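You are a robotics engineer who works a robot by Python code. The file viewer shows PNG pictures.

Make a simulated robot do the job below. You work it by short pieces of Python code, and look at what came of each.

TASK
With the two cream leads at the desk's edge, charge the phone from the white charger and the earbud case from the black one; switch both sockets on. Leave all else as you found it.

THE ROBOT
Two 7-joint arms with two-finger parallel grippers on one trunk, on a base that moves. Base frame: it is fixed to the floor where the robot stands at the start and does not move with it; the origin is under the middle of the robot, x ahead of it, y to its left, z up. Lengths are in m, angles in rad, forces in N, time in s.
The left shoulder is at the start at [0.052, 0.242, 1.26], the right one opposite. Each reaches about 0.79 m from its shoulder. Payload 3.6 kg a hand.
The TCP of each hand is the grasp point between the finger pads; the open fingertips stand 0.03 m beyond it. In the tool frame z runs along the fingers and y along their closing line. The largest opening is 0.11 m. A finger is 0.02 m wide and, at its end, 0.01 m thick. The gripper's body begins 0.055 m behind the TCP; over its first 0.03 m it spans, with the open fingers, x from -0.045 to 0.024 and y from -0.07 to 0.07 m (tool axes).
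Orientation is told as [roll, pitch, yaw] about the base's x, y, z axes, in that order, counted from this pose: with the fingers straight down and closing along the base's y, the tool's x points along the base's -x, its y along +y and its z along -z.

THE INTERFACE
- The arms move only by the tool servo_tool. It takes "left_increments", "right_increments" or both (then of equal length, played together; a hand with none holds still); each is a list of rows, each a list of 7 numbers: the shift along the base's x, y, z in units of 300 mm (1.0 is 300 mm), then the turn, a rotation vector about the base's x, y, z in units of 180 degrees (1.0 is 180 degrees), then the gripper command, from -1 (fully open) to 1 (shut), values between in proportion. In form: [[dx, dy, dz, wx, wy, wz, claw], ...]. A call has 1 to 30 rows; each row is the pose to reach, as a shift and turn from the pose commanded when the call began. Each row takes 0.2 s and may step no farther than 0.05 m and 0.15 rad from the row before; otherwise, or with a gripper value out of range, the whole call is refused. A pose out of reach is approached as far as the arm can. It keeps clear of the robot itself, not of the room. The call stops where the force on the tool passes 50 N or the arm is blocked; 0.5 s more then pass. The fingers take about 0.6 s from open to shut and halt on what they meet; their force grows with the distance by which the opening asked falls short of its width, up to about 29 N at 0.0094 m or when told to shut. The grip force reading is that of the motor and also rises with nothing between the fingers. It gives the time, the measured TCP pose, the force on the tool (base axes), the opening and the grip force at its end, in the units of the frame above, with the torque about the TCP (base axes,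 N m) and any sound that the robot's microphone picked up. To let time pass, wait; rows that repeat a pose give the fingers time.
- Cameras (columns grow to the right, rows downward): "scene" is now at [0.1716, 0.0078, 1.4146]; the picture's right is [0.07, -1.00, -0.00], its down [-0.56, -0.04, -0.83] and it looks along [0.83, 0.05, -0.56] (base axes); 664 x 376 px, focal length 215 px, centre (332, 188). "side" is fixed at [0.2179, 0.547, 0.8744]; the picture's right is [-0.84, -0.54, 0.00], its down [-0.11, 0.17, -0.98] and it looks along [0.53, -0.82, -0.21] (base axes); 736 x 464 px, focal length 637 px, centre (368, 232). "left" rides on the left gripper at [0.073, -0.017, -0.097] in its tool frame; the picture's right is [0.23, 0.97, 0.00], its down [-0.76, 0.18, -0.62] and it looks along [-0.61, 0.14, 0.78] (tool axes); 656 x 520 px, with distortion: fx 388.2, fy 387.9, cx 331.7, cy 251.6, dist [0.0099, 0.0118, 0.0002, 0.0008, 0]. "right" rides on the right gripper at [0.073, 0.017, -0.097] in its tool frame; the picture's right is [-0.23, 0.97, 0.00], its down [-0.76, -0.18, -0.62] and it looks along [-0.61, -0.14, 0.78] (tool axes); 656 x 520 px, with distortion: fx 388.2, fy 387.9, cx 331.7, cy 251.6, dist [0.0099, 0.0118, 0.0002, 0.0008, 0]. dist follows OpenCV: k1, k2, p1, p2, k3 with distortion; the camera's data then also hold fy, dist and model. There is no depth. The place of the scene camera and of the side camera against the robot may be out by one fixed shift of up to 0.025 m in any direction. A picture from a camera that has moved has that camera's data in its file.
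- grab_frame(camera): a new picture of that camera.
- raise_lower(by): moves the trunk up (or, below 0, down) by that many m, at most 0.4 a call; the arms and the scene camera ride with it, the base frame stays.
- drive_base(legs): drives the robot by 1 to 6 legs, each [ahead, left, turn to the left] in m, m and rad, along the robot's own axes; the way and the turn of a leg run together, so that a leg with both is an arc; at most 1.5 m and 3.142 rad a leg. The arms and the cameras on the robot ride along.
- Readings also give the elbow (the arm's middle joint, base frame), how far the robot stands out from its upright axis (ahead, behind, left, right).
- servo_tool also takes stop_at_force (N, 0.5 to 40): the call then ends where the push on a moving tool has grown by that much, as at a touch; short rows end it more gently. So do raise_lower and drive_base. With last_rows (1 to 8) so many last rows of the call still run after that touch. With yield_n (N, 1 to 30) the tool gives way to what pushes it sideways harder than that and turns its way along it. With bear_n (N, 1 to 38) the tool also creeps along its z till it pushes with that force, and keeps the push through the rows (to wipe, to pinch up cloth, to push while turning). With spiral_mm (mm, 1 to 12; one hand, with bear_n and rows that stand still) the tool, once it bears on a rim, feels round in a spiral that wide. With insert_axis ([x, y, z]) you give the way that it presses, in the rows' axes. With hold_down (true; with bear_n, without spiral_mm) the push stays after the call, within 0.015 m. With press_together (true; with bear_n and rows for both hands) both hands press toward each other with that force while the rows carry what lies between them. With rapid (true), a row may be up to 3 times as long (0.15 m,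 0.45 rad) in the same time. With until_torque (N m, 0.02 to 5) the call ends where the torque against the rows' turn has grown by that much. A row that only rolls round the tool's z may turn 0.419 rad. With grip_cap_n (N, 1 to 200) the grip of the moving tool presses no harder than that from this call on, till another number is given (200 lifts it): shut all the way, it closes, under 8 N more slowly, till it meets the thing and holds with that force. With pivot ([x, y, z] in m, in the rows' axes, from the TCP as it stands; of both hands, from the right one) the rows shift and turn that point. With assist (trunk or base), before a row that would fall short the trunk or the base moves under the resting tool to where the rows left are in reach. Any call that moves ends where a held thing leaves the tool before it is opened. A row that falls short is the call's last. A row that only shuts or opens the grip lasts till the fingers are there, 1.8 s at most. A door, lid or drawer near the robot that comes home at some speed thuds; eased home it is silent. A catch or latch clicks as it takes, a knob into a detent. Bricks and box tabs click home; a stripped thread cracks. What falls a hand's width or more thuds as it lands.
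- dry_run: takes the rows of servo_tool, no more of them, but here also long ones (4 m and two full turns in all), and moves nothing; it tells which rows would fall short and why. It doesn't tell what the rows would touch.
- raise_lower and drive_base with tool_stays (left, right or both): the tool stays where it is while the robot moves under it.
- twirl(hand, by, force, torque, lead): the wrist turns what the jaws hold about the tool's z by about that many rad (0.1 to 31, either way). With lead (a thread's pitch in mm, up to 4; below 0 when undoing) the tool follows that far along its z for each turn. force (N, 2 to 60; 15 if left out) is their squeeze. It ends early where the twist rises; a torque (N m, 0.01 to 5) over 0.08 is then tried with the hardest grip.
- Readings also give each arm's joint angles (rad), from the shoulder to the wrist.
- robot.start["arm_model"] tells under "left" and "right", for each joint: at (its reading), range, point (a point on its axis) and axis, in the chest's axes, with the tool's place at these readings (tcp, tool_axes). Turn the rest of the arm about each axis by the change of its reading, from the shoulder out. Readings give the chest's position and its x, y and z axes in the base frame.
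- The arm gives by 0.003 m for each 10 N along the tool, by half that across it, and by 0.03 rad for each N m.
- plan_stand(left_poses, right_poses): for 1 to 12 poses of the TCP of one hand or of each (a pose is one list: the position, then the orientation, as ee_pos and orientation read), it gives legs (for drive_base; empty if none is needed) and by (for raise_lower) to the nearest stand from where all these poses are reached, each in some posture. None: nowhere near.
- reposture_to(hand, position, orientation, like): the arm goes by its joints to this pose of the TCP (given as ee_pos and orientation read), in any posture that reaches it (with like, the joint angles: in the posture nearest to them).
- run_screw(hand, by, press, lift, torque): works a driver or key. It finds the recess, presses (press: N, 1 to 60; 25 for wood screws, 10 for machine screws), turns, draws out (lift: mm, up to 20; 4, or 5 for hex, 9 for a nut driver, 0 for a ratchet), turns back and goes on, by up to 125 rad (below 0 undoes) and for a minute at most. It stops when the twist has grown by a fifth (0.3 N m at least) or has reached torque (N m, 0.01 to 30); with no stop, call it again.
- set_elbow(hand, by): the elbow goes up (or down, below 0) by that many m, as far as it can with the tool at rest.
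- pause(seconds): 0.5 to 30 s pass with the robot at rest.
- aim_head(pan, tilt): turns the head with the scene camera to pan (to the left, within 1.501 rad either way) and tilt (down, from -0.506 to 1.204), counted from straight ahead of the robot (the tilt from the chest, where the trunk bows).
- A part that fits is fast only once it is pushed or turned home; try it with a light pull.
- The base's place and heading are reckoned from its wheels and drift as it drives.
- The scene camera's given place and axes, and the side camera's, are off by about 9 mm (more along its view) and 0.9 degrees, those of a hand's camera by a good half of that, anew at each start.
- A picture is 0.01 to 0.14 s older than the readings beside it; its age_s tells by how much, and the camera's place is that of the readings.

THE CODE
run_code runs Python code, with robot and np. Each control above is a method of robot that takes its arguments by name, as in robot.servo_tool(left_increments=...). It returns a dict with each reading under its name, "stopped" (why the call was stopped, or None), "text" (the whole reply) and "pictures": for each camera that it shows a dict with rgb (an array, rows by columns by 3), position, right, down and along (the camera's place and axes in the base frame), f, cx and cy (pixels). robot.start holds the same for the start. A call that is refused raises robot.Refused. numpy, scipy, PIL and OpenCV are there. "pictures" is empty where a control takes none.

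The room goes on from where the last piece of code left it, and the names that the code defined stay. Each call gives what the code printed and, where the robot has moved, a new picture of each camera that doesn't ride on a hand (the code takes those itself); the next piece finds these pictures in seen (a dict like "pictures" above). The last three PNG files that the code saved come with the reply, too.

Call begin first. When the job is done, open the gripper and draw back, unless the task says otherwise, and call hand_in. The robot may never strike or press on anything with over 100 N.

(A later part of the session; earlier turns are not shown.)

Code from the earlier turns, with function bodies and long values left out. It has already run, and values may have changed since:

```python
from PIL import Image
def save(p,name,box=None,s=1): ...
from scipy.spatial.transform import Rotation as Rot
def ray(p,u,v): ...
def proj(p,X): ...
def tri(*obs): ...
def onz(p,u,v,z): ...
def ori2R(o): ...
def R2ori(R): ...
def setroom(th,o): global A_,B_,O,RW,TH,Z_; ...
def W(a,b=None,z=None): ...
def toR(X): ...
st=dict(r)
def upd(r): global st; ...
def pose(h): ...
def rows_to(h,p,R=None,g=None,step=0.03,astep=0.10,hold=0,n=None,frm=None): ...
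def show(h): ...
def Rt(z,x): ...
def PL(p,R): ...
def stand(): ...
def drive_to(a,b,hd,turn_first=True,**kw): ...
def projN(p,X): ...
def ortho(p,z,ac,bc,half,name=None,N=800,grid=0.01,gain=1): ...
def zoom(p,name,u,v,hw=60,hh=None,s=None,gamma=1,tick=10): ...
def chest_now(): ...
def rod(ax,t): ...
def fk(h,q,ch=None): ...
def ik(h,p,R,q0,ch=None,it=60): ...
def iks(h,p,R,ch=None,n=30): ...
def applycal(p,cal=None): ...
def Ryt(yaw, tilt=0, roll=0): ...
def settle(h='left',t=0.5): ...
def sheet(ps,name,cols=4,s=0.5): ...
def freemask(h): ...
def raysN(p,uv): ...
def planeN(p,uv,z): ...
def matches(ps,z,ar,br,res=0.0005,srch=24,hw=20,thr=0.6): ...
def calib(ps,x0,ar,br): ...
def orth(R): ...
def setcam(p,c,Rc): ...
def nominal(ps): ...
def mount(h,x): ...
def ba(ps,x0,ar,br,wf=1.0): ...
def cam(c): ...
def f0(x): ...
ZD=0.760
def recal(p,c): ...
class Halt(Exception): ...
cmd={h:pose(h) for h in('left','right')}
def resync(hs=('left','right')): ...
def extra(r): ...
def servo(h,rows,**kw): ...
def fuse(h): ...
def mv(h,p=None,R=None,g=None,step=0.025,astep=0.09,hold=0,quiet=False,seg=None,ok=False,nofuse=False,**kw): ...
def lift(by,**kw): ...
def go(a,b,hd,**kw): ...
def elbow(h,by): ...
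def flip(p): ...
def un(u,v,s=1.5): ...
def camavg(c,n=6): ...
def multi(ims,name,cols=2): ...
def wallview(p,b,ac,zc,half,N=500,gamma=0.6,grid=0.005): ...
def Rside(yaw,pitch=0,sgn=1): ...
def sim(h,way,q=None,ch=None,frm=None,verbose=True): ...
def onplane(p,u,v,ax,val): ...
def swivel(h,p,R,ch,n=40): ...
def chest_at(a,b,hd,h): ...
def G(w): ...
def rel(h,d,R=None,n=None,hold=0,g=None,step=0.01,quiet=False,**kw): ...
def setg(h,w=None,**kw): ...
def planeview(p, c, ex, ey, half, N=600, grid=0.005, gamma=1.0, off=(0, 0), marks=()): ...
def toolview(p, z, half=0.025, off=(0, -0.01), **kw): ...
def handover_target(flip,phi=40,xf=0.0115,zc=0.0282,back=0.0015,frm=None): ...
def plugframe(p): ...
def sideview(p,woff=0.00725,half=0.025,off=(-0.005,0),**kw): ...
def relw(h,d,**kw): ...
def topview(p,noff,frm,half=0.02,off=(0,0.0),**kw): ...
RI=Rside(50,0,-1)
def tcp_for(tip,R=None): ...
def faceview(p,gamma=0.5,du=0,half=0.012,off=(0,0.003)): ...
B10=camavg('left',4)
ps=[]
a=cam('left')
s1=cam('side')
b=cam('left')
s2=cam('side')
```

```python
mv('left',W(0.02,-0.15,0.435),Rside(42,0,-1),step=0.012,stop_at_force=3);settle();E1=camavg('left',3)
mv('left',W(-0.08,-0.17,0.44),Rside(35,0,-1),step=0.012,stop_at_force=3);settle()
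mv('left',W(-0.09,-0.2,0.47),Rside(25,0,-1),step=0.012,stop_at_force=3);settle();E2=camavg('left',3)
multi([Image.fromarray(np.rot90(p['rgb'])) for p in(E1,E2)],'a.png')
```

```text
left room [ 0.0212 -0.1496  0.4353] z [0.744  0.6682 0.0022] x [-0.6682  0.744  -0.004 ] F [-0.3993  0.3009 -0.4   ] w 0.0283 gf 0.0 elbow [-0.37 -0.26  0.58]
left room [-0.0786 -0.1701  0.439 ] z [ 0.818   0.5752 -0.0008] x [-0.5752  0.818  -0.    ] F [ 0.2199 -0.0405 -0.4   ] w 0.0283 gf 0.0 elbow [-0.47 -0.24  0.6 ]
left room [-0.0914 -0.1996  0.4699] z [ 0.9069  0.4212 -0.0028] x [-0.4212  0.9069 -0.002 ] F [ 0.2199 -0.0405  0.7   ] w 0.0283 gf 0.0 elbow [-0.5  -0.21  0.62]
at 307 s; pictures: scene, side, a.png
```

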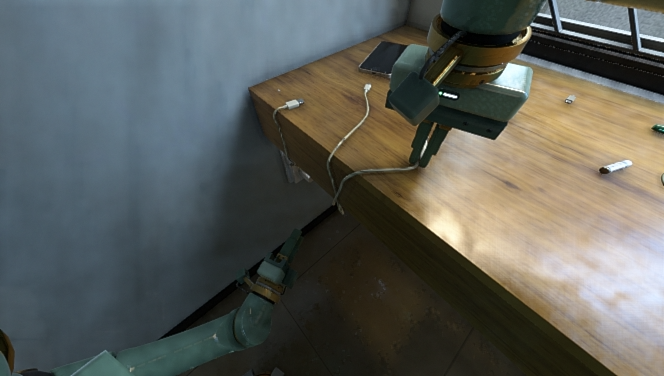

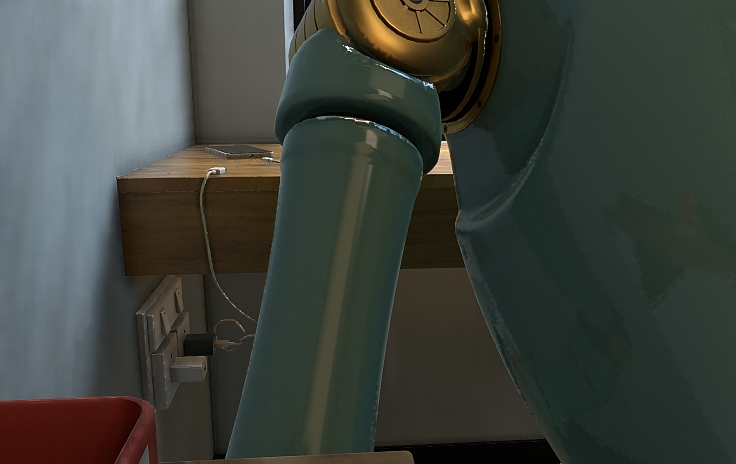

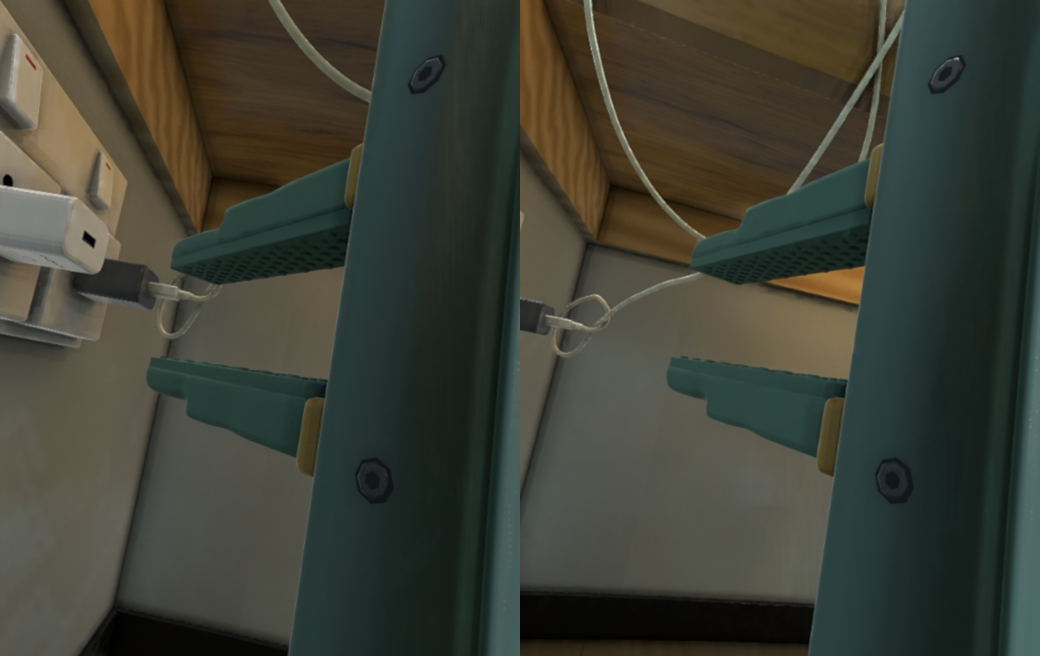

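```python
mv('left',W(-0.08,-0.22,0.47),Rside(20,-10,-1),step=0.012)
for i in range(3):
    lift(0.08,tool_stays='right')
    eb=toR(st['left_elbow'])
    if eb[1]>-0.1 or eb[0]<-0.535: print('elbow');break
```

```text
left room [-0.08   -0.2207  0.47  ] z [ 0.9253  0.3365 -0.1749] x [-0.3418  0.9398  0.    ] F [-0.1991  0.4005  1.4   ] w 0.0283 gf 0.0 elbow [-0.51 -0.22  0.63]
left room [-0.0799 -0.2194  0.5492] z [ 0.9244  0.3364 -0.1798] x [-0.3418  0.9398  0.001 ] F [ 0.36   -0.0208 -0.2   ] w 0.0283 gf 0.0 elbow [-0.52 -0.24  0.7 ]
right room [ 0.0726 -0.3497  0.7976] z [ 0.0847  0.0268 -0.996 ] x [-0.9461 -0.3115 -0.0889] F [-0.1991  0.4005 -0.1   ] w 0.0025 gf 29.0 elbow [ 0.1  -0.64  0.99]
chest [-0.3081 -0.5236  0.9814] [-0.095, 0.668]
left room [-0.0805 -0.2192  0.6291] z [ 0.9248  0.3363 -0.1778] x [-0.3418  0.9398  0.    ] F [ 0.8588 -0.522   0.5   ] w 0.0283 gf 0.1 elbow [-0.53 -0.26  0.77]
right room [ 0.0721 -0.3496  0.7981] z [ 0.0848  0.0267 -0.996 ] x [-0.9467 -0.3096 -0.0889] F [ 0.4606  0.279  -1.    ] w 0.0025 gf 29.5 elbow [ 0.06 -0.64  1.03]
chest [-0.3434 -0.5376  1.0593] [-0.175, 0.588]
left room [-0.0793 -0.2187  0.7093] z [ 0.9248  0.3363 -0.1778] x [-0.3418  0.9398  0.    ] F [-0.4815 -0.6389 -0.7   ] w 0.0283 gf 0.1 elbow [-0.53 -0.28  0.84]
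right room [ 0.0723 -0.3495  0.798 ] z [ 0.0866  0.0275 -0.9959] x [-0.9459 -0.3114 -0.0909] F [-0.2975  1.1007 -0.1   ] w 0.0025 gf 28.7 elbow [ 0.01 -0.63  1.06]
chest [-0.3733 -0.5509  1.1388] [-0.255, 0.508]
at 314 s; pictures: scene, side
```

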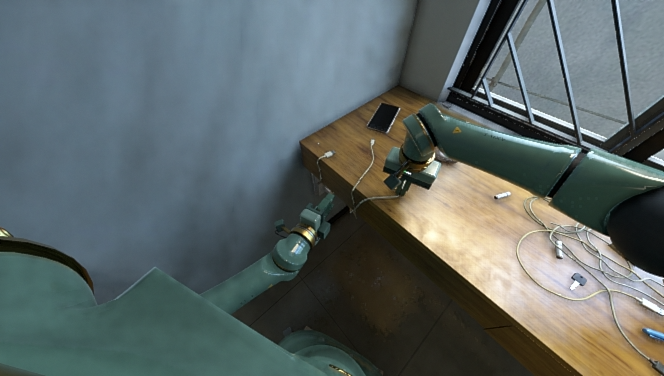

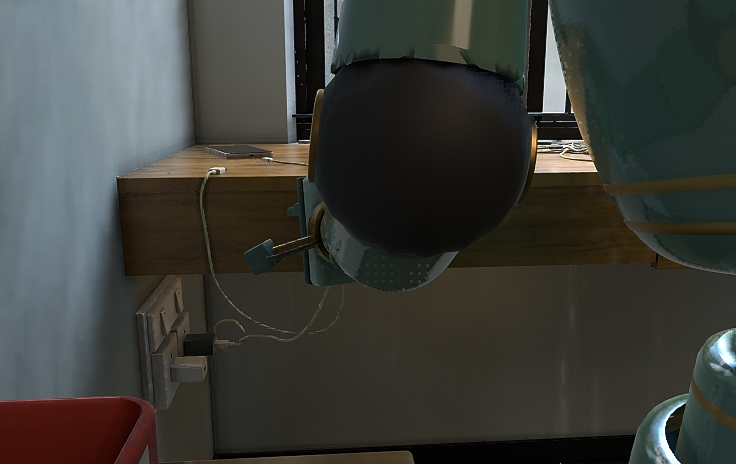

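```python
mv('left',W(-0.06,-0.22,0.85),Rside(10,-20,-1),step=0.02)
mv('left',W(-0.01,-0.2,0.92),Ryt(0,65),step=0.02)
s0=cam('side');r0=cam('right')
mv('right',W(0.075,-0.35,0.794),Ryt(18,2),step=0.004)
r=rel('right',[0,0,-0.007],n=7,stop_at_force=3)
rel('right',[0,0,0.0003],hold=1)
setg('right',0.006);settle(t=3)
multi([Image.fromarray(p['rgb']) for p in(r0,cam('right'))],'a.png');save(s0,'b.png')
```

```text
left room [-0.0595 -0.2204  0.8502] z [ 0.9261  0.162  -0.3408] x [-0.172   0.9851  0.001 ] F [-0.2812 -0.5394 -0.4   ] w 0.0283 gf 0.0 elbow [-0.5  -0.15  0.88]
left room [-0.0119 -0.1999  0.9199] z [ 0.9065  0.0001 -0.4221] x [-0.4221 -0.0042 -0.9065] F [ 0.0799 -0.0602  0.    ] w 0.0283 gf 0.0 elbow [-0.43 -0.22  0.84]
right room [ 0.075  -0.3493  0.7957] z [ 0.0342  0.008  -0.9994] x [-0.9505 -0.3087 -0.035 ] F [-0.6597  0.1215 -0.7   ] w 0.0025 gf 29.3 elbow [ 0.01 -0.63  1.06]
  >> stopped in row 7 (right hand): the force on the tool changed by as much as was asked; the commanded pose now lies on the row's line, as far along as the tool got
right room [ 0.0729 -0.3509  0.7907] z [ 0.0361  0.0086 -0.9993] x [-0.9501 -0.3096 -0.037 ] F [0.8229 1.2581 1.2   ] w 0.0025 gf 29.0 elbow [ 0.01 -0.62  1.06]
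right room [ 0.073  -0.351   0.7907] z [ 0.0361  0.0086 -0.9993] x [-0.9501 -0.3096 -0.037 ] F [0.5625 1.0787 1.9   ] w 0.0025 gf 29.2 elbow [ 0.01 -0.62  1.06]
right room [ 0.0726 -0.3511  0.7907] z [ 0.0329  0.0118 -0.9994] x [-0.9499 -0.3106 -0.035 ] F [-0.302  -0.8993  0.9   ] w 0.0054 gf 0.5 elbow [ 0.   -0.62  1.06]
at 329 s; pictures: scene, side, a.png, b.png
```

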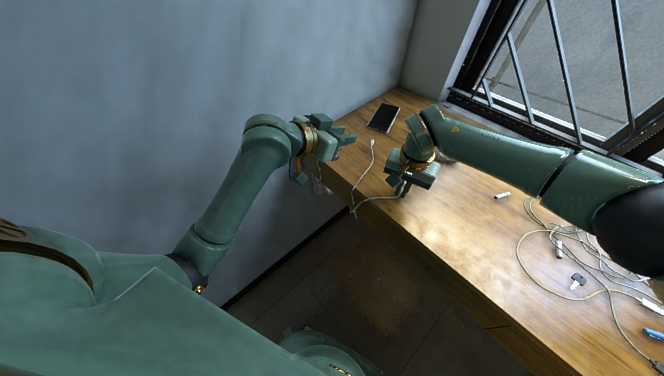

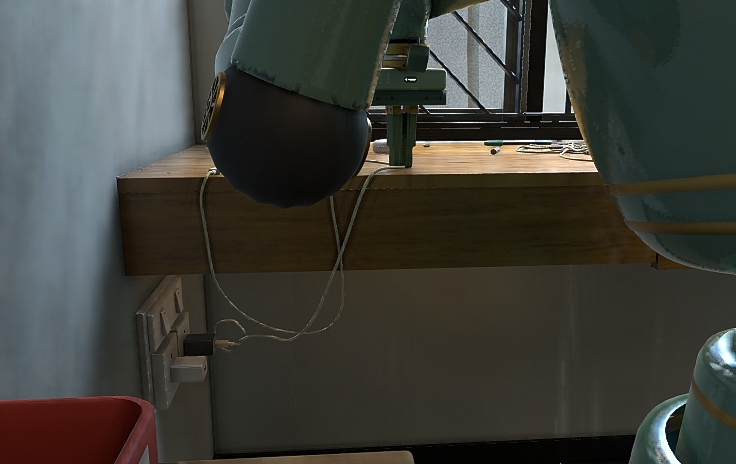

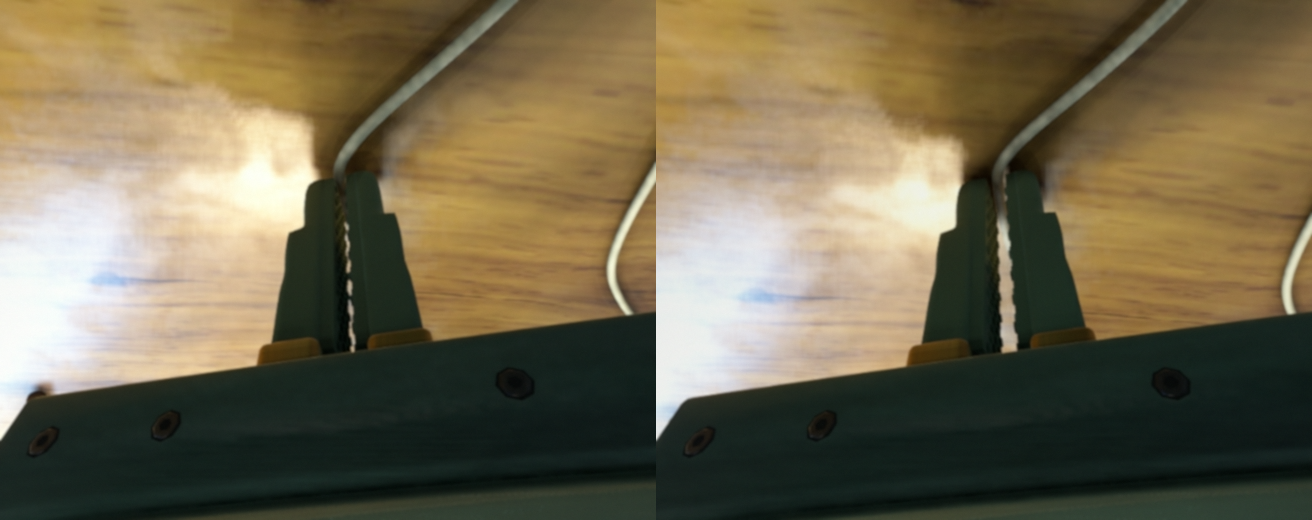

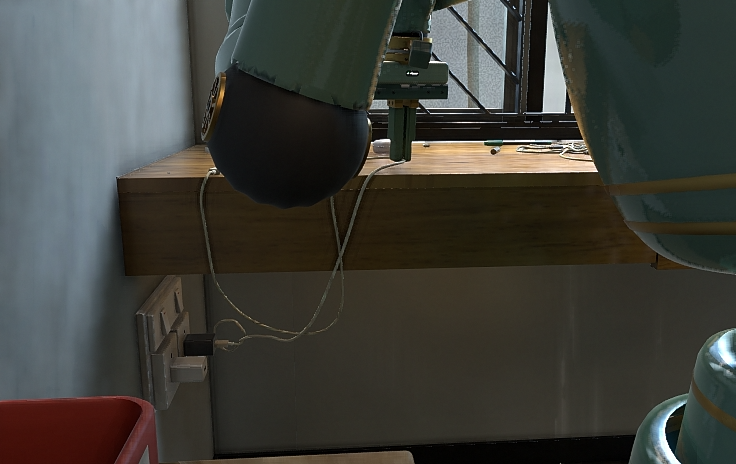

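```python
setg('right',0.03);settle(t=1)
mv('right',W(0.08,-0.35,0.83),Ryt(18,5),step=0.01,g=G(0.08))
mv('right',W(0.17,-0.34,0.83),Ryt(25,30),g=-1,hold=1);settle()
p=camavg('right',3);save(p,'a.png')
ortho(p,ZD+0.004,0.2,-0.32,0.12,'b.png',N=800,grid=0.01)
```

```text
right room [ 0.073  -0.3506  0.7911] z [ 0.0313  0.0103 -0.9995] x [-0.9496 -0.3116 -0.033 ] F [-0.5787  0.5613  0.4   ] w 0.0305 gf 0.2 elbow [ 0.   -0.63  1.06]
right room [ 0.0806 -0.35    0.8277] z [ 0.0785  0.0266 -0.9966] x [-0.9475 -0.3088 -0.0829] F [ 0.2199 -0.0405  0.2   ] w 0.0799 gf 0.0 elbow [ 0.01 -0.64  1.08]
right room [ 0.1706 -0.3384  0.8301] z [ 0.4471  0.2128 -0.8688] x [-0.7897 -0.3622 -0.4951] F [0.2604 0.1794 0.1   ] w 0.1096 gf 0.0 elbow [ 0.02 -0.65  1.07]
at 334 s; pictures: scene, side, a.png, b.png
```

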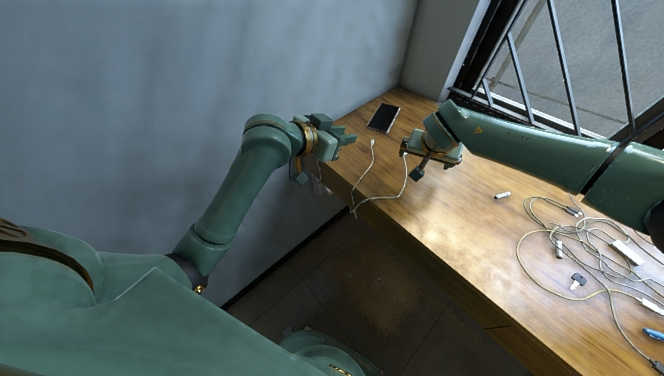

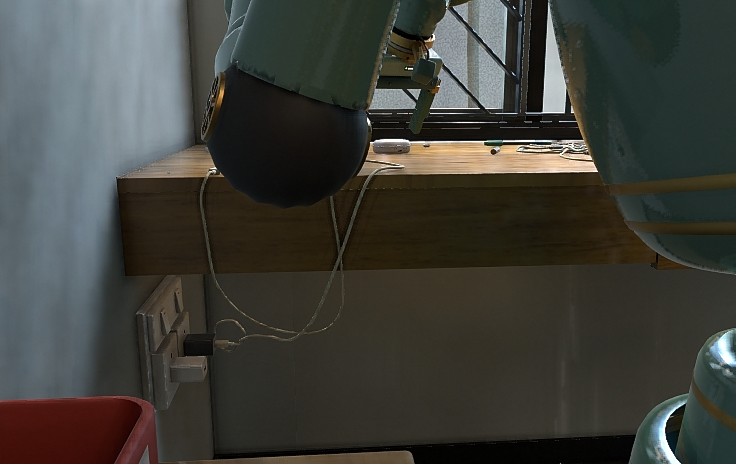

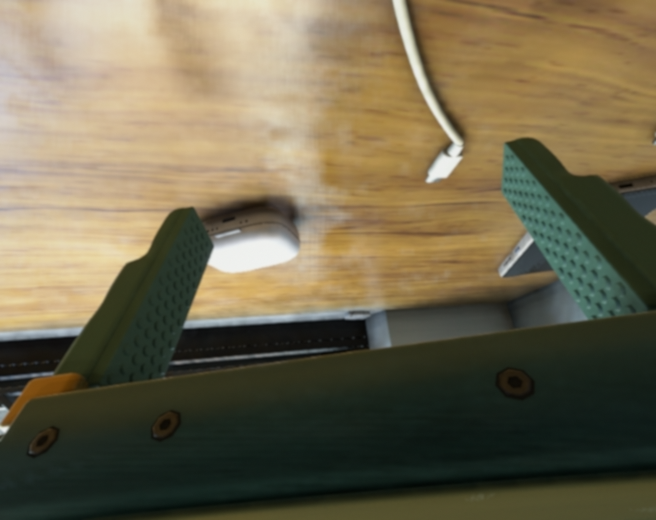

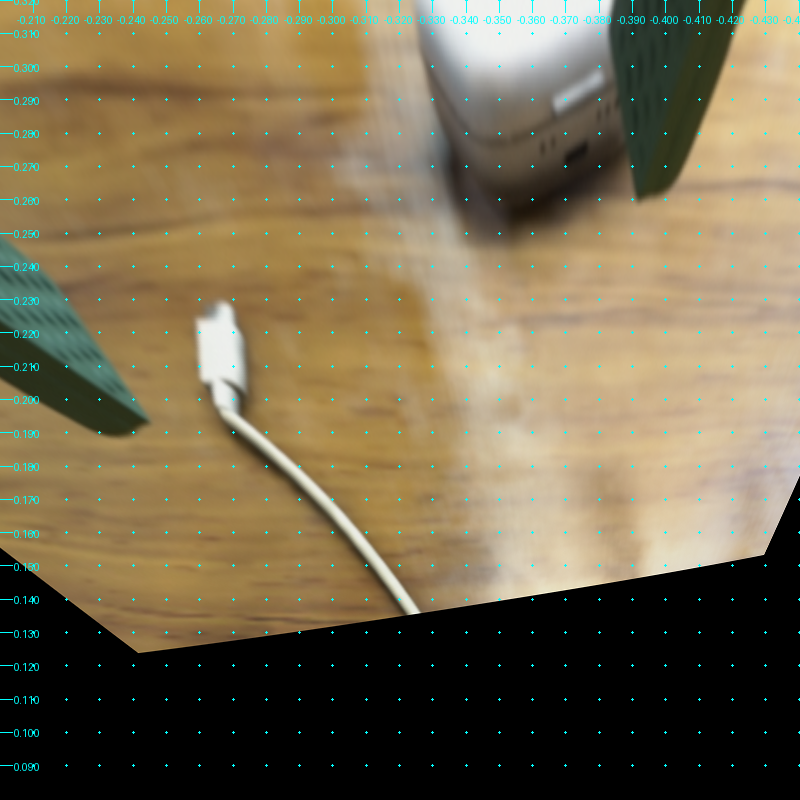

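```python
qr0=np.array([1.5,0,-1.6,1.1,-2.2,1.7,-2.3])
for sta in [(-0.40,-0.55,35),(-0.38,-0.53,42),(-0.36,-0.52,48)]:
  for hh in (-0.12,-0.2,-0.3):
    ch=chest_at(*sta,hh)
    q,e=ik('right',W(0.055,-0.108,0.79),Ryt(-7,0),qr0,ch);pts=fk('right',q,ch)[2]
    print(sta,hh,round(e,3),q.round(2),'sh',toR(pts[1]).round(2),'el',toR(pts[3]).round(2),'Lsh',toR(fk('left',q,ch)[2][1]).round(2))
def Rroll(yaw,rollu,phi=40):
    # plug level, pointing at yaw; rollu=0: insertion attitude, +-180: flipped hand-over attitude
    y=np.radians(yaw);u=RW@np.array([np.cos(y),np.sin(y),0]);n=Rot.from_rotvec(u*np.radians(rollu)).apply(Z_)
    w=np.cross(n,u);f=np.radians(phi);z=np.cos(f)*u-np.sin(f)*w;x=np.sin(f)*u+np.cos(f)*w
    return np.column_stack([x,np.cross(z,x),z])
ch=chest_at(-0.41,-0.56,32,-0.12)
for q0 in ([0.6,0.7,-1.4,1.8,-0.3,-1.7,1.0],[0.1,0.1,-0.3,1.8,-1.6,-0.7,0.6]):
    q,e=ik('left',W(-0.08,-0.25,0.74),Rroll(65,0),q0,ch);print(q.round(2),e)
    sim('left',[(W(-0.06,-0.3,0.80),Rroll(35,45)),(W(-0.04,-0.34,0.84),Rroll(-5,90)),(W(-0.04,-0.37,0.86),Rroll(-40,135)),(W(-0.04,-0.38,0.86),Rroll(-70,180))],q=q,ch=ch)
```

```text
(-0.4, -0.55, 35) -0.12 0.048 [ 1.47 -0.37 -1.57  0.35 -2.22  1.51 -2.1 ] sh [-0.19 -0.7   1.14] el [-0.05 -0.43  1.06] Lsh [-0.47 -0.3   1.14]
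(-0.4, -0.55, 35) -0.2 0.016 [ 1.7  -0.37 -1.57  0.45 -2.22  1.73 -2.12] sh [-0.16 -0.68  1.06] el [-0.02 -0.41  1.01] Lsh [-0.44 -0.28  1.06]
(-0.4, -0.55, 35) -0.3 0.0 [ 2.02 -0.25 -1.51  0.81 -2.25  2.   -2.01] sh [-0.13 -0.65  0.95] el [ 0.05 -0.4   0.96] Lsh [-0.4  -0.26  0.95]
(-0.38, -0.53, 42) -0.12 0.0 [ 1.46 -0.31 -1.53  0.29 -2.26  1.59 -2.13] sh [-0.15 -0.65  1.14] el [-0.03 -0.37  1.05] Lsh [-0.48 -0.29  1.14]
(-0.38, -0.53, 42) -0.2 0.0 [ 1.68 -0.03 -1.54  0.97 -2.3   1.82 -1.86] sh [-0.13 -0.63  1.06] el [ 0.07 -0.4   1.  ] Lsh [-0.45 -0.27  1.06]
(-0.38, -0.53, 42) -0.3 0.0 [ 1.99  0.08 -1.47  1.29 -2.29  2.04 -1.75] sh [-0.1  -0.6   0.95] el [ 0.13 -0.39  0.95] Lsh [-0.42 -0.24  0.95]
(-0.36, -0.52, 48) -0.12 0.0 [ 1.45  0.07 -1.55  0.95 -2.33  1.66 -1.79] sh [-0.12 -0.62  1.14] el [ 0.07 -0.39  1.04] Lsh [-0.48 -0.29  1.14]
(-0.36, -0.52, 48) -0.2 0.0 [ 1.66  0.2  -1.52  1.29 -2.34  1.85 -1.68] sh [-0.1  -0.59  1.06] el [ 0.13 -0.39  1.  ] Lsh [-0.46 -0.27  1.06]
(-0.36, -0.52, 48) -0.3 0.0 [ 1.97  0.28 -1.45  1.56 -2.3   2.07 -1.61] sh [-0.07 -0.56  0.95] el [ 0.18 -0.37  0.95] Lsh [-0.43 -0.24  0.95]
[ 0.68  0.49 -1.69  1.65 -0.69 -1.65  0.92] 3.205232154036202e-06
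err 0.0 q [ 1.18  0.57 -1.93  2.12  0.02 -1.41 -0.16] sh [-0.46 -0.31  1.14] el [-0.35 -0.07  0.98] wr [-0.23 -0.31  0.89]
err 0.0 q [ 1.72  0.32 -2.2   2.18  0.5  -1.3  -0.95] sh [-0.46 -0.31  1.14] el [-0.25 -0.08  1.11] wr [-0.18 -0.33  0.96]
err 0.0 q [ 1.88  0.07 -2.45  2.21  0.28 -1.49 -1.36] sh [-0.46 -0.31  1.14] el [-0.2  -0.14  1.15] wr [-0.21 -0.34  0.95]
err 0.0001 q [ 1.66  0.23 -2.53  1.97 -0.69 -1.41 -1.84] sh [-0.46 -0.31  1.14] el [-0.24 -0.1   1.08] wr [-0.2  -0.29  0.86]
[-0.06  0.16 -0.61  1.65 -1.8  -0.64  0.59] 0.00010840590726572405
err 0.0001 q [ 0.29  0.45 -0.94  2.12 -0.04 -1.03 -1.2 ] sh [-0.46 -0.31  1.14] el [-0.49 -0.19  0.85] wr [-0.23 -0.31  0.89]
err 0.0 q [ 0.8   0.46 -1.27  2.18  0.54 -1.46 -1.89] sh [-0.46 -0.31  1.14] el [-0.38 -0.12  0.9 ] wr [-0.18 -0.33  0.96]
err 0.0 q [ 1.06  0.5  -1.63  2.21  0.2  -1.28 -2.47] sh [-0.46 -0.31  1.14] el [-0.34 -0.09  0.95] wr [-0.21 -0.34  0.95]
err 0.0 q [ 1.11  0.6  -1.83  1.97 -1.11 -0.66 -2.39] sh [-0.46 -0.31  1.14] el [-0.36 -0.07  0.96] wr [-0.2  -0.29  0.86]
at 334 s; pictures: none, as the robot has not moved
```

```python
mv('right',W(0.10,-0.50,0.88),Ryt(0,10))
mv('left',W(-0.10,-0.25,0.80),Ryt(5,55))
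mv('left',W(-0.15,-0.24,0.62),Ryt(10,35))
mv('left',W(-0.17,-0.21,0.52),Ryt(15,25))
go(-0.37,-0.53,45,turn_first=False,tool_stays='left')
print(st['left_joint angles'],st['right_joint angles'])
```

```text
right room [ 0.1012 -0.4996  0.8806] z [ 0.1741  0.004  -0.9847] x [-0.9847  0.0059 -0.1741] F [-0.081  -0.4398 -0.6   ] w 0.1096 gf 0.2 elbow [ 0.05 -0.79  1.12]
left room [-0.1015 -0.2503  0.7995] z [ 0.8181  0.0679 -0.5711] x [-0.569  -0.0479 -0.8209] F [-0.4595  0.221  -0.2   ] w 0.0283 gf 0.1 elbow [-0.54 -0.29  0.84]
left room [-0.1489 -0.2384  0.6197] z [ 0.5623  0.1051 -0.8202] x [-0.8075 -0.1436 -0.572 ] F [-0.0602 -0.0799 -0.3   ] w 0.0283 gf 0.0 elbow [-0.54 -0.3   0.84]
left room [-0.17   -0.2095  0.52  ] z [ 0.4031  0.1133 -0.9081] x [-0.8771 -0.2352 -0.4187] F [ 0.1389 -0.4803  1.4   ] w 0.0283 gf 0.0 elbow [-0.5  -0.29  0.83]
None (array([-0.3672, -0.5269]), np.float64(45.03588664768156)) [0.565, 0.31, 0.304, 0.444]
left room [-0.167  -0.2075  0.5194] z [ 0.4083  0.1113 -0.906 ] x [-0.8758 -0.2321 -0.4232] F [-0.9595  0.2222  0.3   ] w 0.0283 gf 0.0 elbow [-0.49 -0.31  0.82]
right room [ 0.0983 -0.2504  0.8786] z [ 0.1593  0.068  -0.9849] x [-0.9124 -0.3708 -0.1731] F [-0.3993  0.3009  0.8   ] w 0.1096 gf 0.1 elbow [ 0.16 -0.53  1.12]
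[0.038, 0.03, -0.445, 1.354, 0.225, -0.89, 0.15] [1.724, 0.545, -1.731, 1.756, -2.33, 1.686, -2.005]
at 349 s; pictures: scene, side
```

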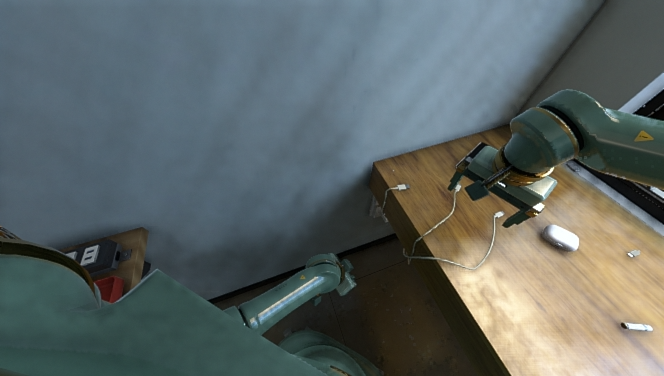

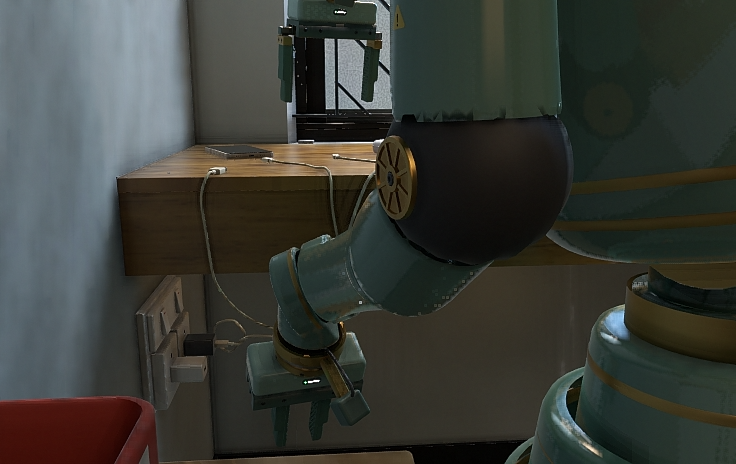

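```python
mv('right',W(0.12,-0.25,0.87),Ryt(-70,0))
mv('right',W(0.12,-0.22,0.86),Ryt(-170,10))
mv('right',W(0.075,-0.135,0.815),Ryt(-200,30),hold=2);settle()
p=camavg('right',6);save(p,'a.png');print(st['right_joint angles'])
zoom(p,'b.png',*proj(p,W(0.05,-0.109,0.764)),35,gamma=0.7,tick=5)
```

```text
right room [ 0.1194 -0.2511  0.8715] z [-0.0009 -0.0003 -1.    ] x [-0.3427  0.9394  0.    ] F [-0.2581  0.8206  1.    ] w 0.1096 gf 0.0 elbow [ 0.15 -0.54  1.07]
right room [ 0.12   -0.2206  0.8591] z [-0.1701 -0.032  -0.9849] x [ 0.97    0.1709 -0.1731] F [-0.2407 -0.3195 -0.2   ] w 0.1096 gf 0.1 elbow [ 0.13 -0.5   1.04]
right room [ 0.0745 -0.1344  0.8143] z [-0.4711  0.1685 -0.8658] x [ 0.8129 -0.2982 -0.5003] F [ 0.4016  0.6991 -0.7   ] w 0.1096 gf 0.1 elbow [ 0.07 -0.44  1.  ]
[1.271, 0.096, -0.958, 0.784, -2.36, 1.841, 1.068]
at 360 s; pictures: scene, side, a.png, b.png
```

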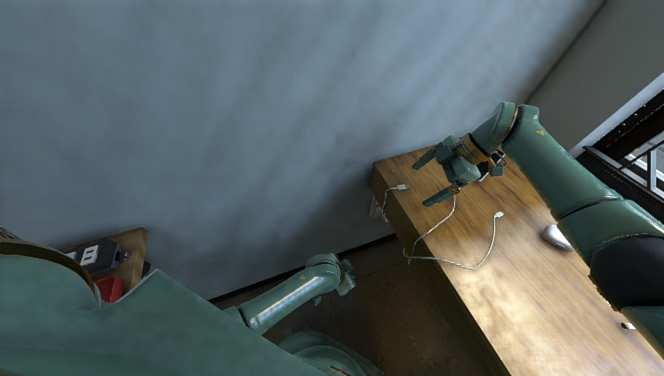

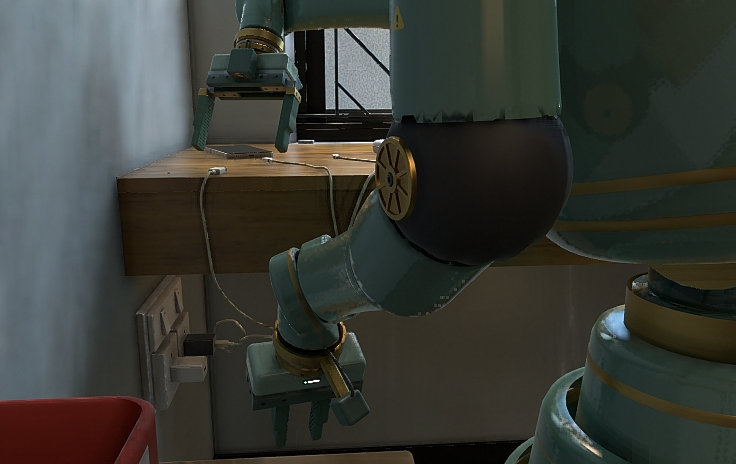

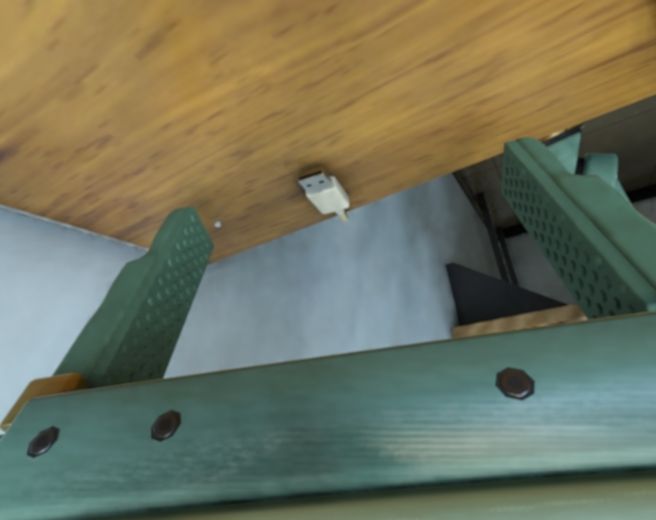

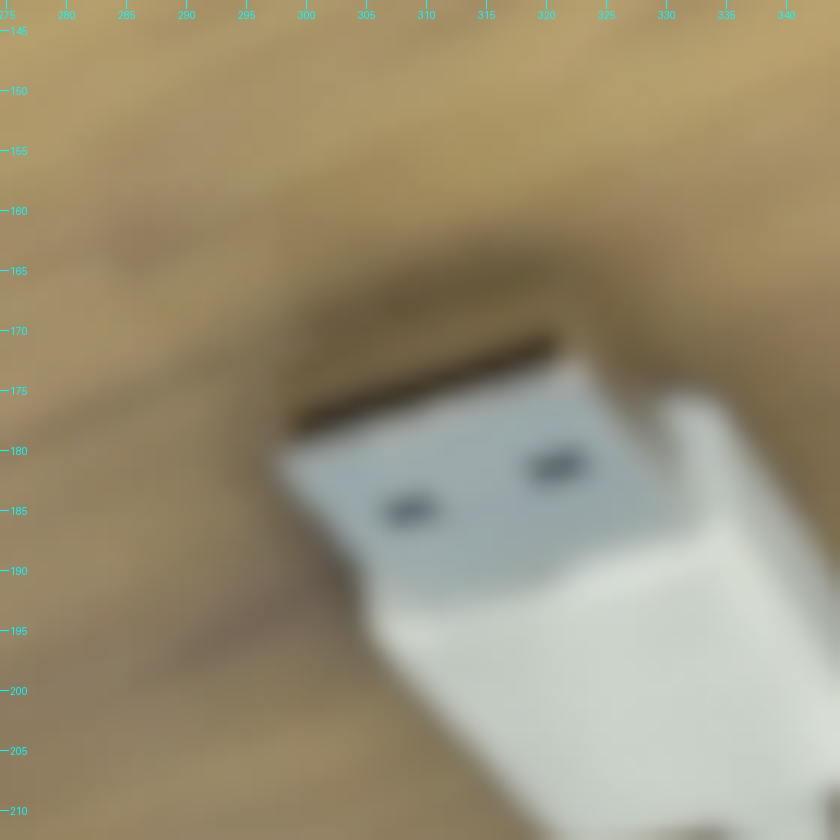

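```python
mv('right',W(0.10,-0.19,0.85),Ryt(-165,10))
mv('right',W(0.10,-0.20,0.85),Ryt(-80,0))
mv('right',W(0.07,-0.14,0.84),Ryt(-7,0),g=G(0.03))
mv('right',W(0.058,-0.108,0.81),Ryt(-7,0),hold=2);settle();P1=camavg('right',3);print(st['right_joint angles'])
multi([ortho(P1,ZD+0.0058,0.04,-0.108,0.03,N=600,grid=0.005)],'a.png',1)
```

```text
right room [ 0.1008 -0.1916  0.8503] z [-0.1691 -0.0418 -0.9847] x [ 0.9502  0.2583 -0.1741] F [-0.7778  0.9618  1.4   ] w 0.1096 gf 0.0 elbow [ 0.11 -0.48  1.04]
right room [ 0.1015 -0.2     0.8506] z [ 0.0018  0.0013 -1.    ] x [-0.169   0.9856  0.001 ] F [0.1204 0.1597 0.1   ] w 0.1096 gf 0.1 elbow [ 0.13 -0.49  1.07]
right room [ 0.0718 -0.1402  0.8408] z [-0.0004 -0.003  -1.    ] x [-0.9926  0.1217  0.    ] F [ 0.1609  0.3796 -0.4   ] w 0.0302 gf 0.1 elbow [ 0.09 -0.42  1.09]
right room [ 0.0584 -0.1073  0.8093] z [-0.0004 -0.003  -1.    ] x [-0.9923  0.1237 -0.    ] F [ 0.0197 -0.14    0.    ] w 0.0302 gf 0.0 elbow [ 0.05 -0.39  1.07]
[1.562, -0.058, -1.702, 0.77, -2.108, 1.602, -1.862]
at 370 s; pictures: scene, side, a.png
```

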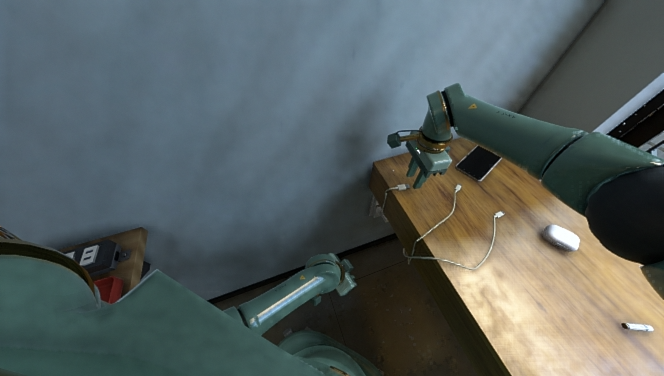

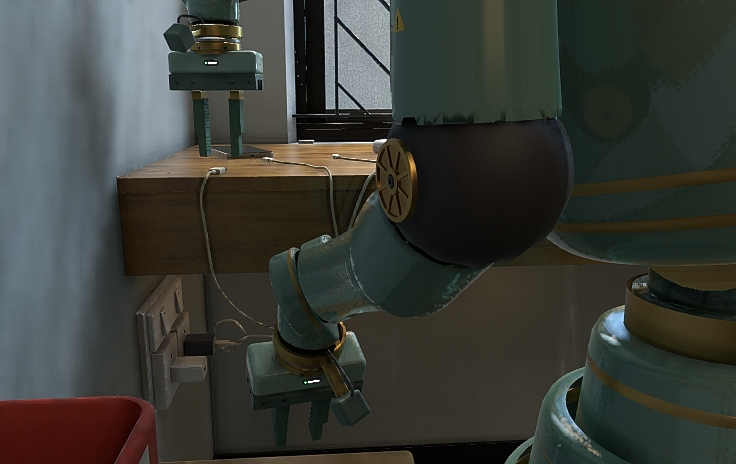

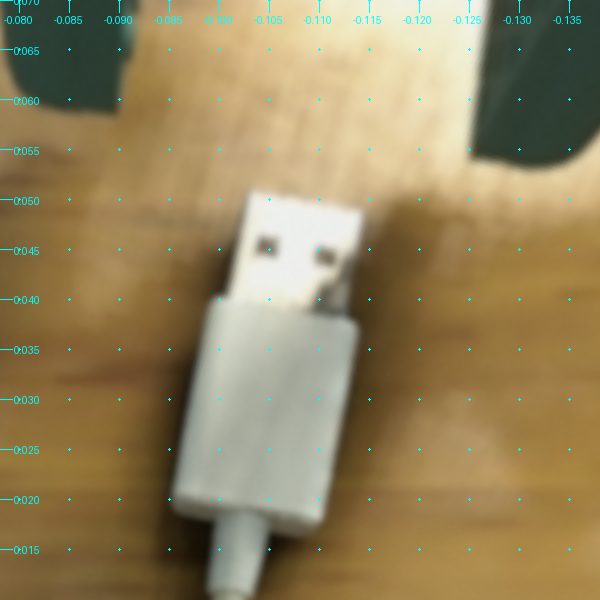

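```python
mv('right',W(0.0505,-0.1087,0.797),Ryt(-10.5,0),hold=2,step=0.006)
r=rel('right',[0,0,-0.010],n=10,stop_at_force=3)
rel('right',[0,0,0.0005],hold=3)
setg('right',0.019);settle()
toolview(camavg('right',3),0.0249).save('a.png')
```

```text
right room [ 0.0519 -0.1067  0.7967] z [-0.0004 -0.002  -1.    ] x [-0.9844  0.1761  0.    ] F [ 0.162   0.8796 -0.4   ] w 0.0302 gf 0.1 elbow [ 0.04 -0.39  1.06]
  >> stopped in row 9 (right hand): the force on the tool changed by as much as was asked; the commanded pose now lies on the row's line, as far along as the tool got
right room [ 0.0516 -0.1076  0.7911] z [-0.0004 -0.002  -1.    ] x [-0.9844  0.1761  0.    ] F [-0.243  -1.3195  1.2   ] w 0.0302 gf 0.0 elbow [ 0.04 -0.39  1.06]
right room [ 0.05   -0.1084  0.7914] z [-0.0004 -0.002  -1.    ] x [-0.9844  0.1761  0.    ] F [ 0.081   0.4398 -1.    ] w 0.0303 gf 0.0 elbow [ 0.04 -0.39  1.05]
right room [ 0.0503 -0.1081  0.7918] z [-0.0004 -0.002  -1.    ] x [-0.9844  0.1761  0.    ] F [-0.1007 -0.2998 -0.6   ] w 0.0195 gf 0.1 elbow [ 0.04 -0.39  1.05]
at 376 s; pictures: scene, side, a.png
```

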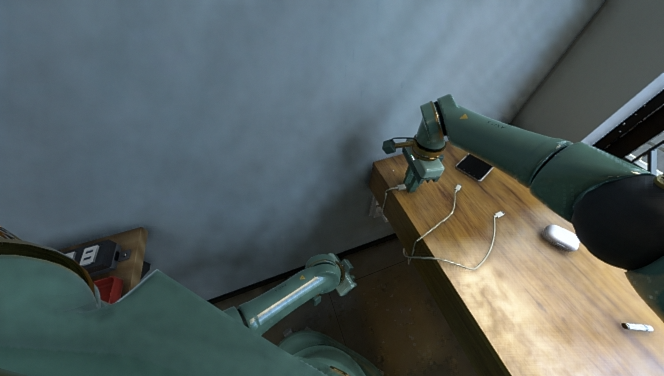

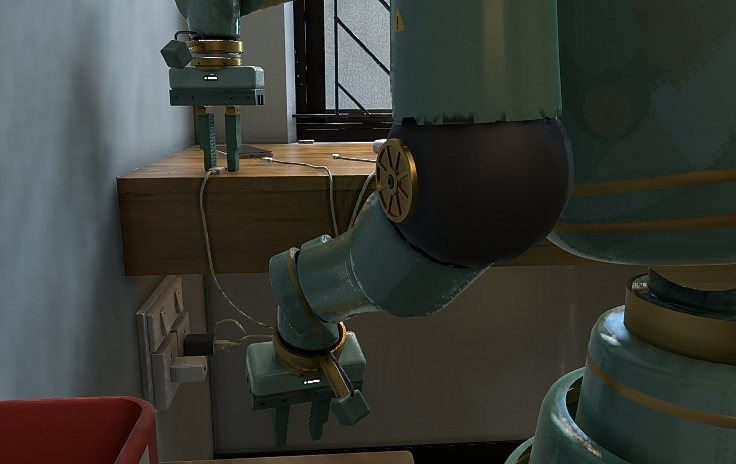

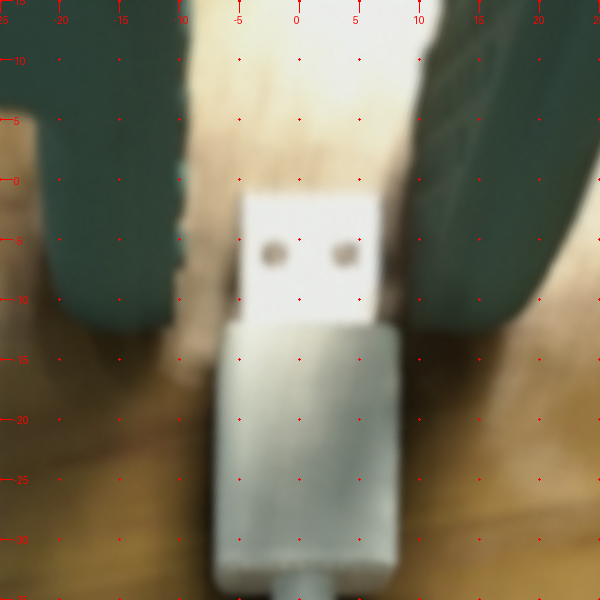

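```python
rel('right',[-0.0006,-0.0007,-0.0002],hold=2)
setg('right');a=toolview(camavg('right',3),0.0249)
rel('right',[-0.005,0,0.03],step=0.006,hold=1)
mv('right',W(-0.02,-0.14,0.87),Ryt(-10,0),step=0.012);settle()
p=camavg('right',3);b=toolview(p,0.0249)
multi([a,b],'a.png');save(p,'b.png')
```

```text
right room [ 0.0499 -0.1093  0.7901] z [-0.0004 -0.002  -1.    ] x [-0.9844  0.1761  0.    ] F [0.4027 1.1991 0.8   ] w 0.0195 gf 0.1 elbow [ 0.04 -0.39  1.06]
right room [ 0.0495 -0.1092  0.7918] z [-0.0004 -0.002  -1.    ] x [-0.9844  0.1761  0.    ] F [ 0.3195 -0.2407 -0.4   ] w 0.0111 gf 28.4 elbow [ 0.04 -0.39  1.06]
right room [ 0.0462 -0.1084  0.8207] z [-0.0004 -0.002  -1.    ] x [-0.9844  0.1761  0.    ] F [-0.6389  0.4815 -0.1   ] w 0.011 gf 28.8 elbow [ 0.05 -0.39  1.07]
right room [-0.0212 -0.1417  0.8688] z [ 0.001  -0.0002 -1.    ] x [-0.9844  0.1761 -0.001 ] F [-0.7604 -0.1783 -0.7   ] w 0.011 gf 29.2 elbow [ 0.08 -0.41  1.1 ]
at 382 s; pictures: scene, side, a.png, b.png
```

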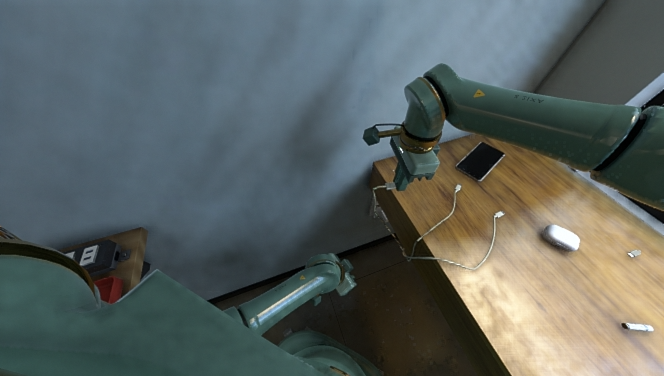

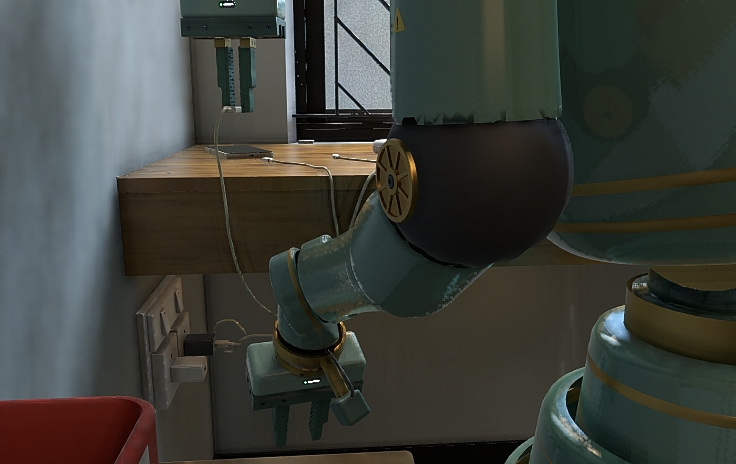

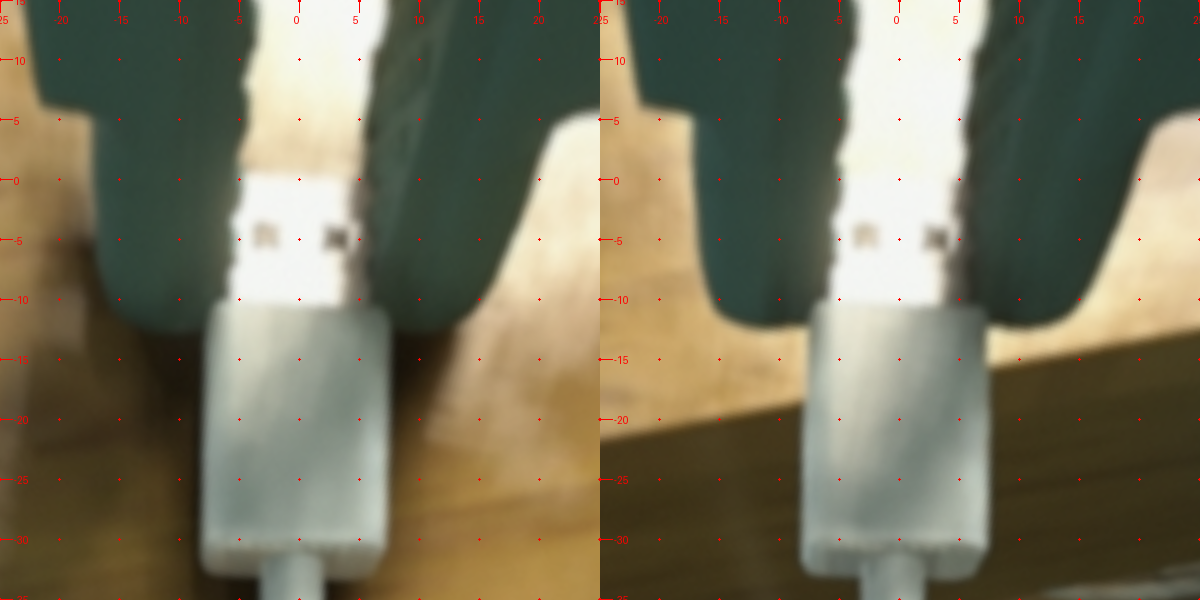

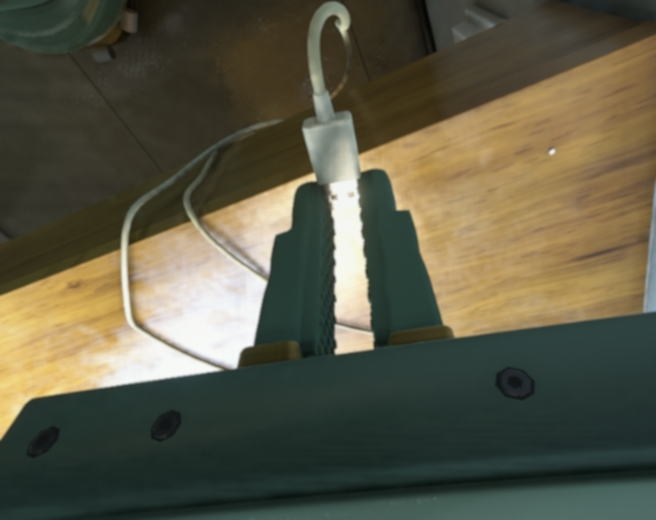

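```python
sta=(-0.43,-0.57,26);ch=chest_at(*sta,-0.12)
HR=(W(-0.01,-0.25,0.885),Ryt(-15,0))
q,e=ik('right',*HR,st['right_joint angles'],ch);print('right',e,q.round(2))
q,e=ik('right',W(0.05,-0.238,0.79),Ryt(12,2),st['right_joint angles'],ch);print('right cord',e,q.round(2))
pt,Rl=handover_target(True,xf=0.0108,zc=0.0278,frm=HR);print(toR(pt))
q,e=ik('left',*pose('left'),st['left_joint angles'],ch)
way=[(W(-0.14,-0.2,0.62),Ryt(15,60)),(W(-0.12,-0.22,0.68),Rside(20,-15,-1)),(W(-0.11,-0.25,0.76),Rroll(35,60)),(W(-0.10,-0.27,0.80),Rroll(5,120)),(pt-0.06*Rl[:,2]-[0,0,0.03],Rl),(pt-0.045*Rl[:,2],Rl),(pt,Rl)]
q=sim('left',way,q=q,ch=ch);print('back')
q=sim('left',[(W(-0.06,-0.26,0.85),Rroll(0,135)),(W(-0.07,-0.25,0.82),Rroll(20,90)),(W(-0.08,-0.24,0.78),Rroll(40,45)),(W(-0.08,-0.23,0.72),Rside(22,-10,-1))],q=q,ch=ch)
```

```text
right 6.5925127918941774e-06 [ 1.7  -0.2  -1.71  1.   -2.08  1.72 -1.75]
right cord 0.006482716675871481 [ 1.45 -0.37 -1.57  0.43 -2.3   1.58 -2.53]
[-0.0533 -0.2504  0.8572]
err 0.0 q [-0.17  0.17 -0.2   1.62  0.04 -0.21  0.17] sh [-0.46 -0.31  1.14] el [-0.55 -0.31  0.84] wr [-0.3  -0.24  0.71]
err 0.0 q [-0.24 -0.08 -0.06  1.69 -1.02  0.08 -0.71] sh [-0.46 -0.31  1.14] el [-0.54 -0.38  0.84] wr [-0.29 -0.28  0.73]
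err 0.0001 q [ 0.16  0.65 -0.81  2.16 -0.05 -1.09 -1.25] sh [-0.46 -0.31  1.14] el [-0.52 -0.15  0.88] wr [-0.26 -0.28  0.87]
err 0.0 q [ 0.45  0.58 -1.13  2.22  0.09 -1.75 -2.  ] sh [-0.46 -0.31  1.14] el [-0.45 -0.15  0.87] wr [-0.24 -0.34  0.91]
err 0.0 q [ 0.68  0.64 -1.64  2.06 -0.54 -1.86 -2.38] sh [-0.46 -0.31  1.14] el [-0.42 -0.11  0.9 ] wr [-0.28 -0.36  0.83]
err 0.0 q [ 0.73  0.66 -1.6   2.14 -0.47 -1.85 -2.46] sh [-0.46 -0.31  1.14] el [-0.41 -0.1   0.91] wr [-0.27 -0.35  0.86]
err 0.0 q [ 0.82  0.64 -1.57  2.04 -0.42 -1.75 -2.46] sh [-0.46 -0.31  1.14] el [-0.39 -0.1   0.92] wr [-0.23 -0.33  0.86]
back
err 0.0 q [ 0.58  0.51 -1.13  2.2   0.12 -1.86 -2.24] sh [-0.46 -0.31  1.14] el [-0.41 -0.15  0.88] wr [-0.21 -0.35  0.94]
err 0.0 q [ 0.37  0.5  -0.8   2.23  0.33 -1.63 -1.81] sh [-0.46 -0.31  1.14] el [-0.45 -0.17  0.86] wr [-0.21 -0.3   0.94]
err 0.0 q [ 0.06  0.5  -0.58  2.11 -0.03 -0.86 -1.33] sh [-0.46 -0.31  1.14] el [-0.53 -0.2   0.85] wr [-0.25 -0.27  0.87]
err 0.0 q [-0.18 -0.18 -0.08  1.72 -0.73  0.05 -1.07] sh [-0.46 -0.31  1.14] el [-0.51 -0.4   0.84] wr [-0.25 -0.3   0.75]
at 382 s; pictures: none, as the robot has not moved
```

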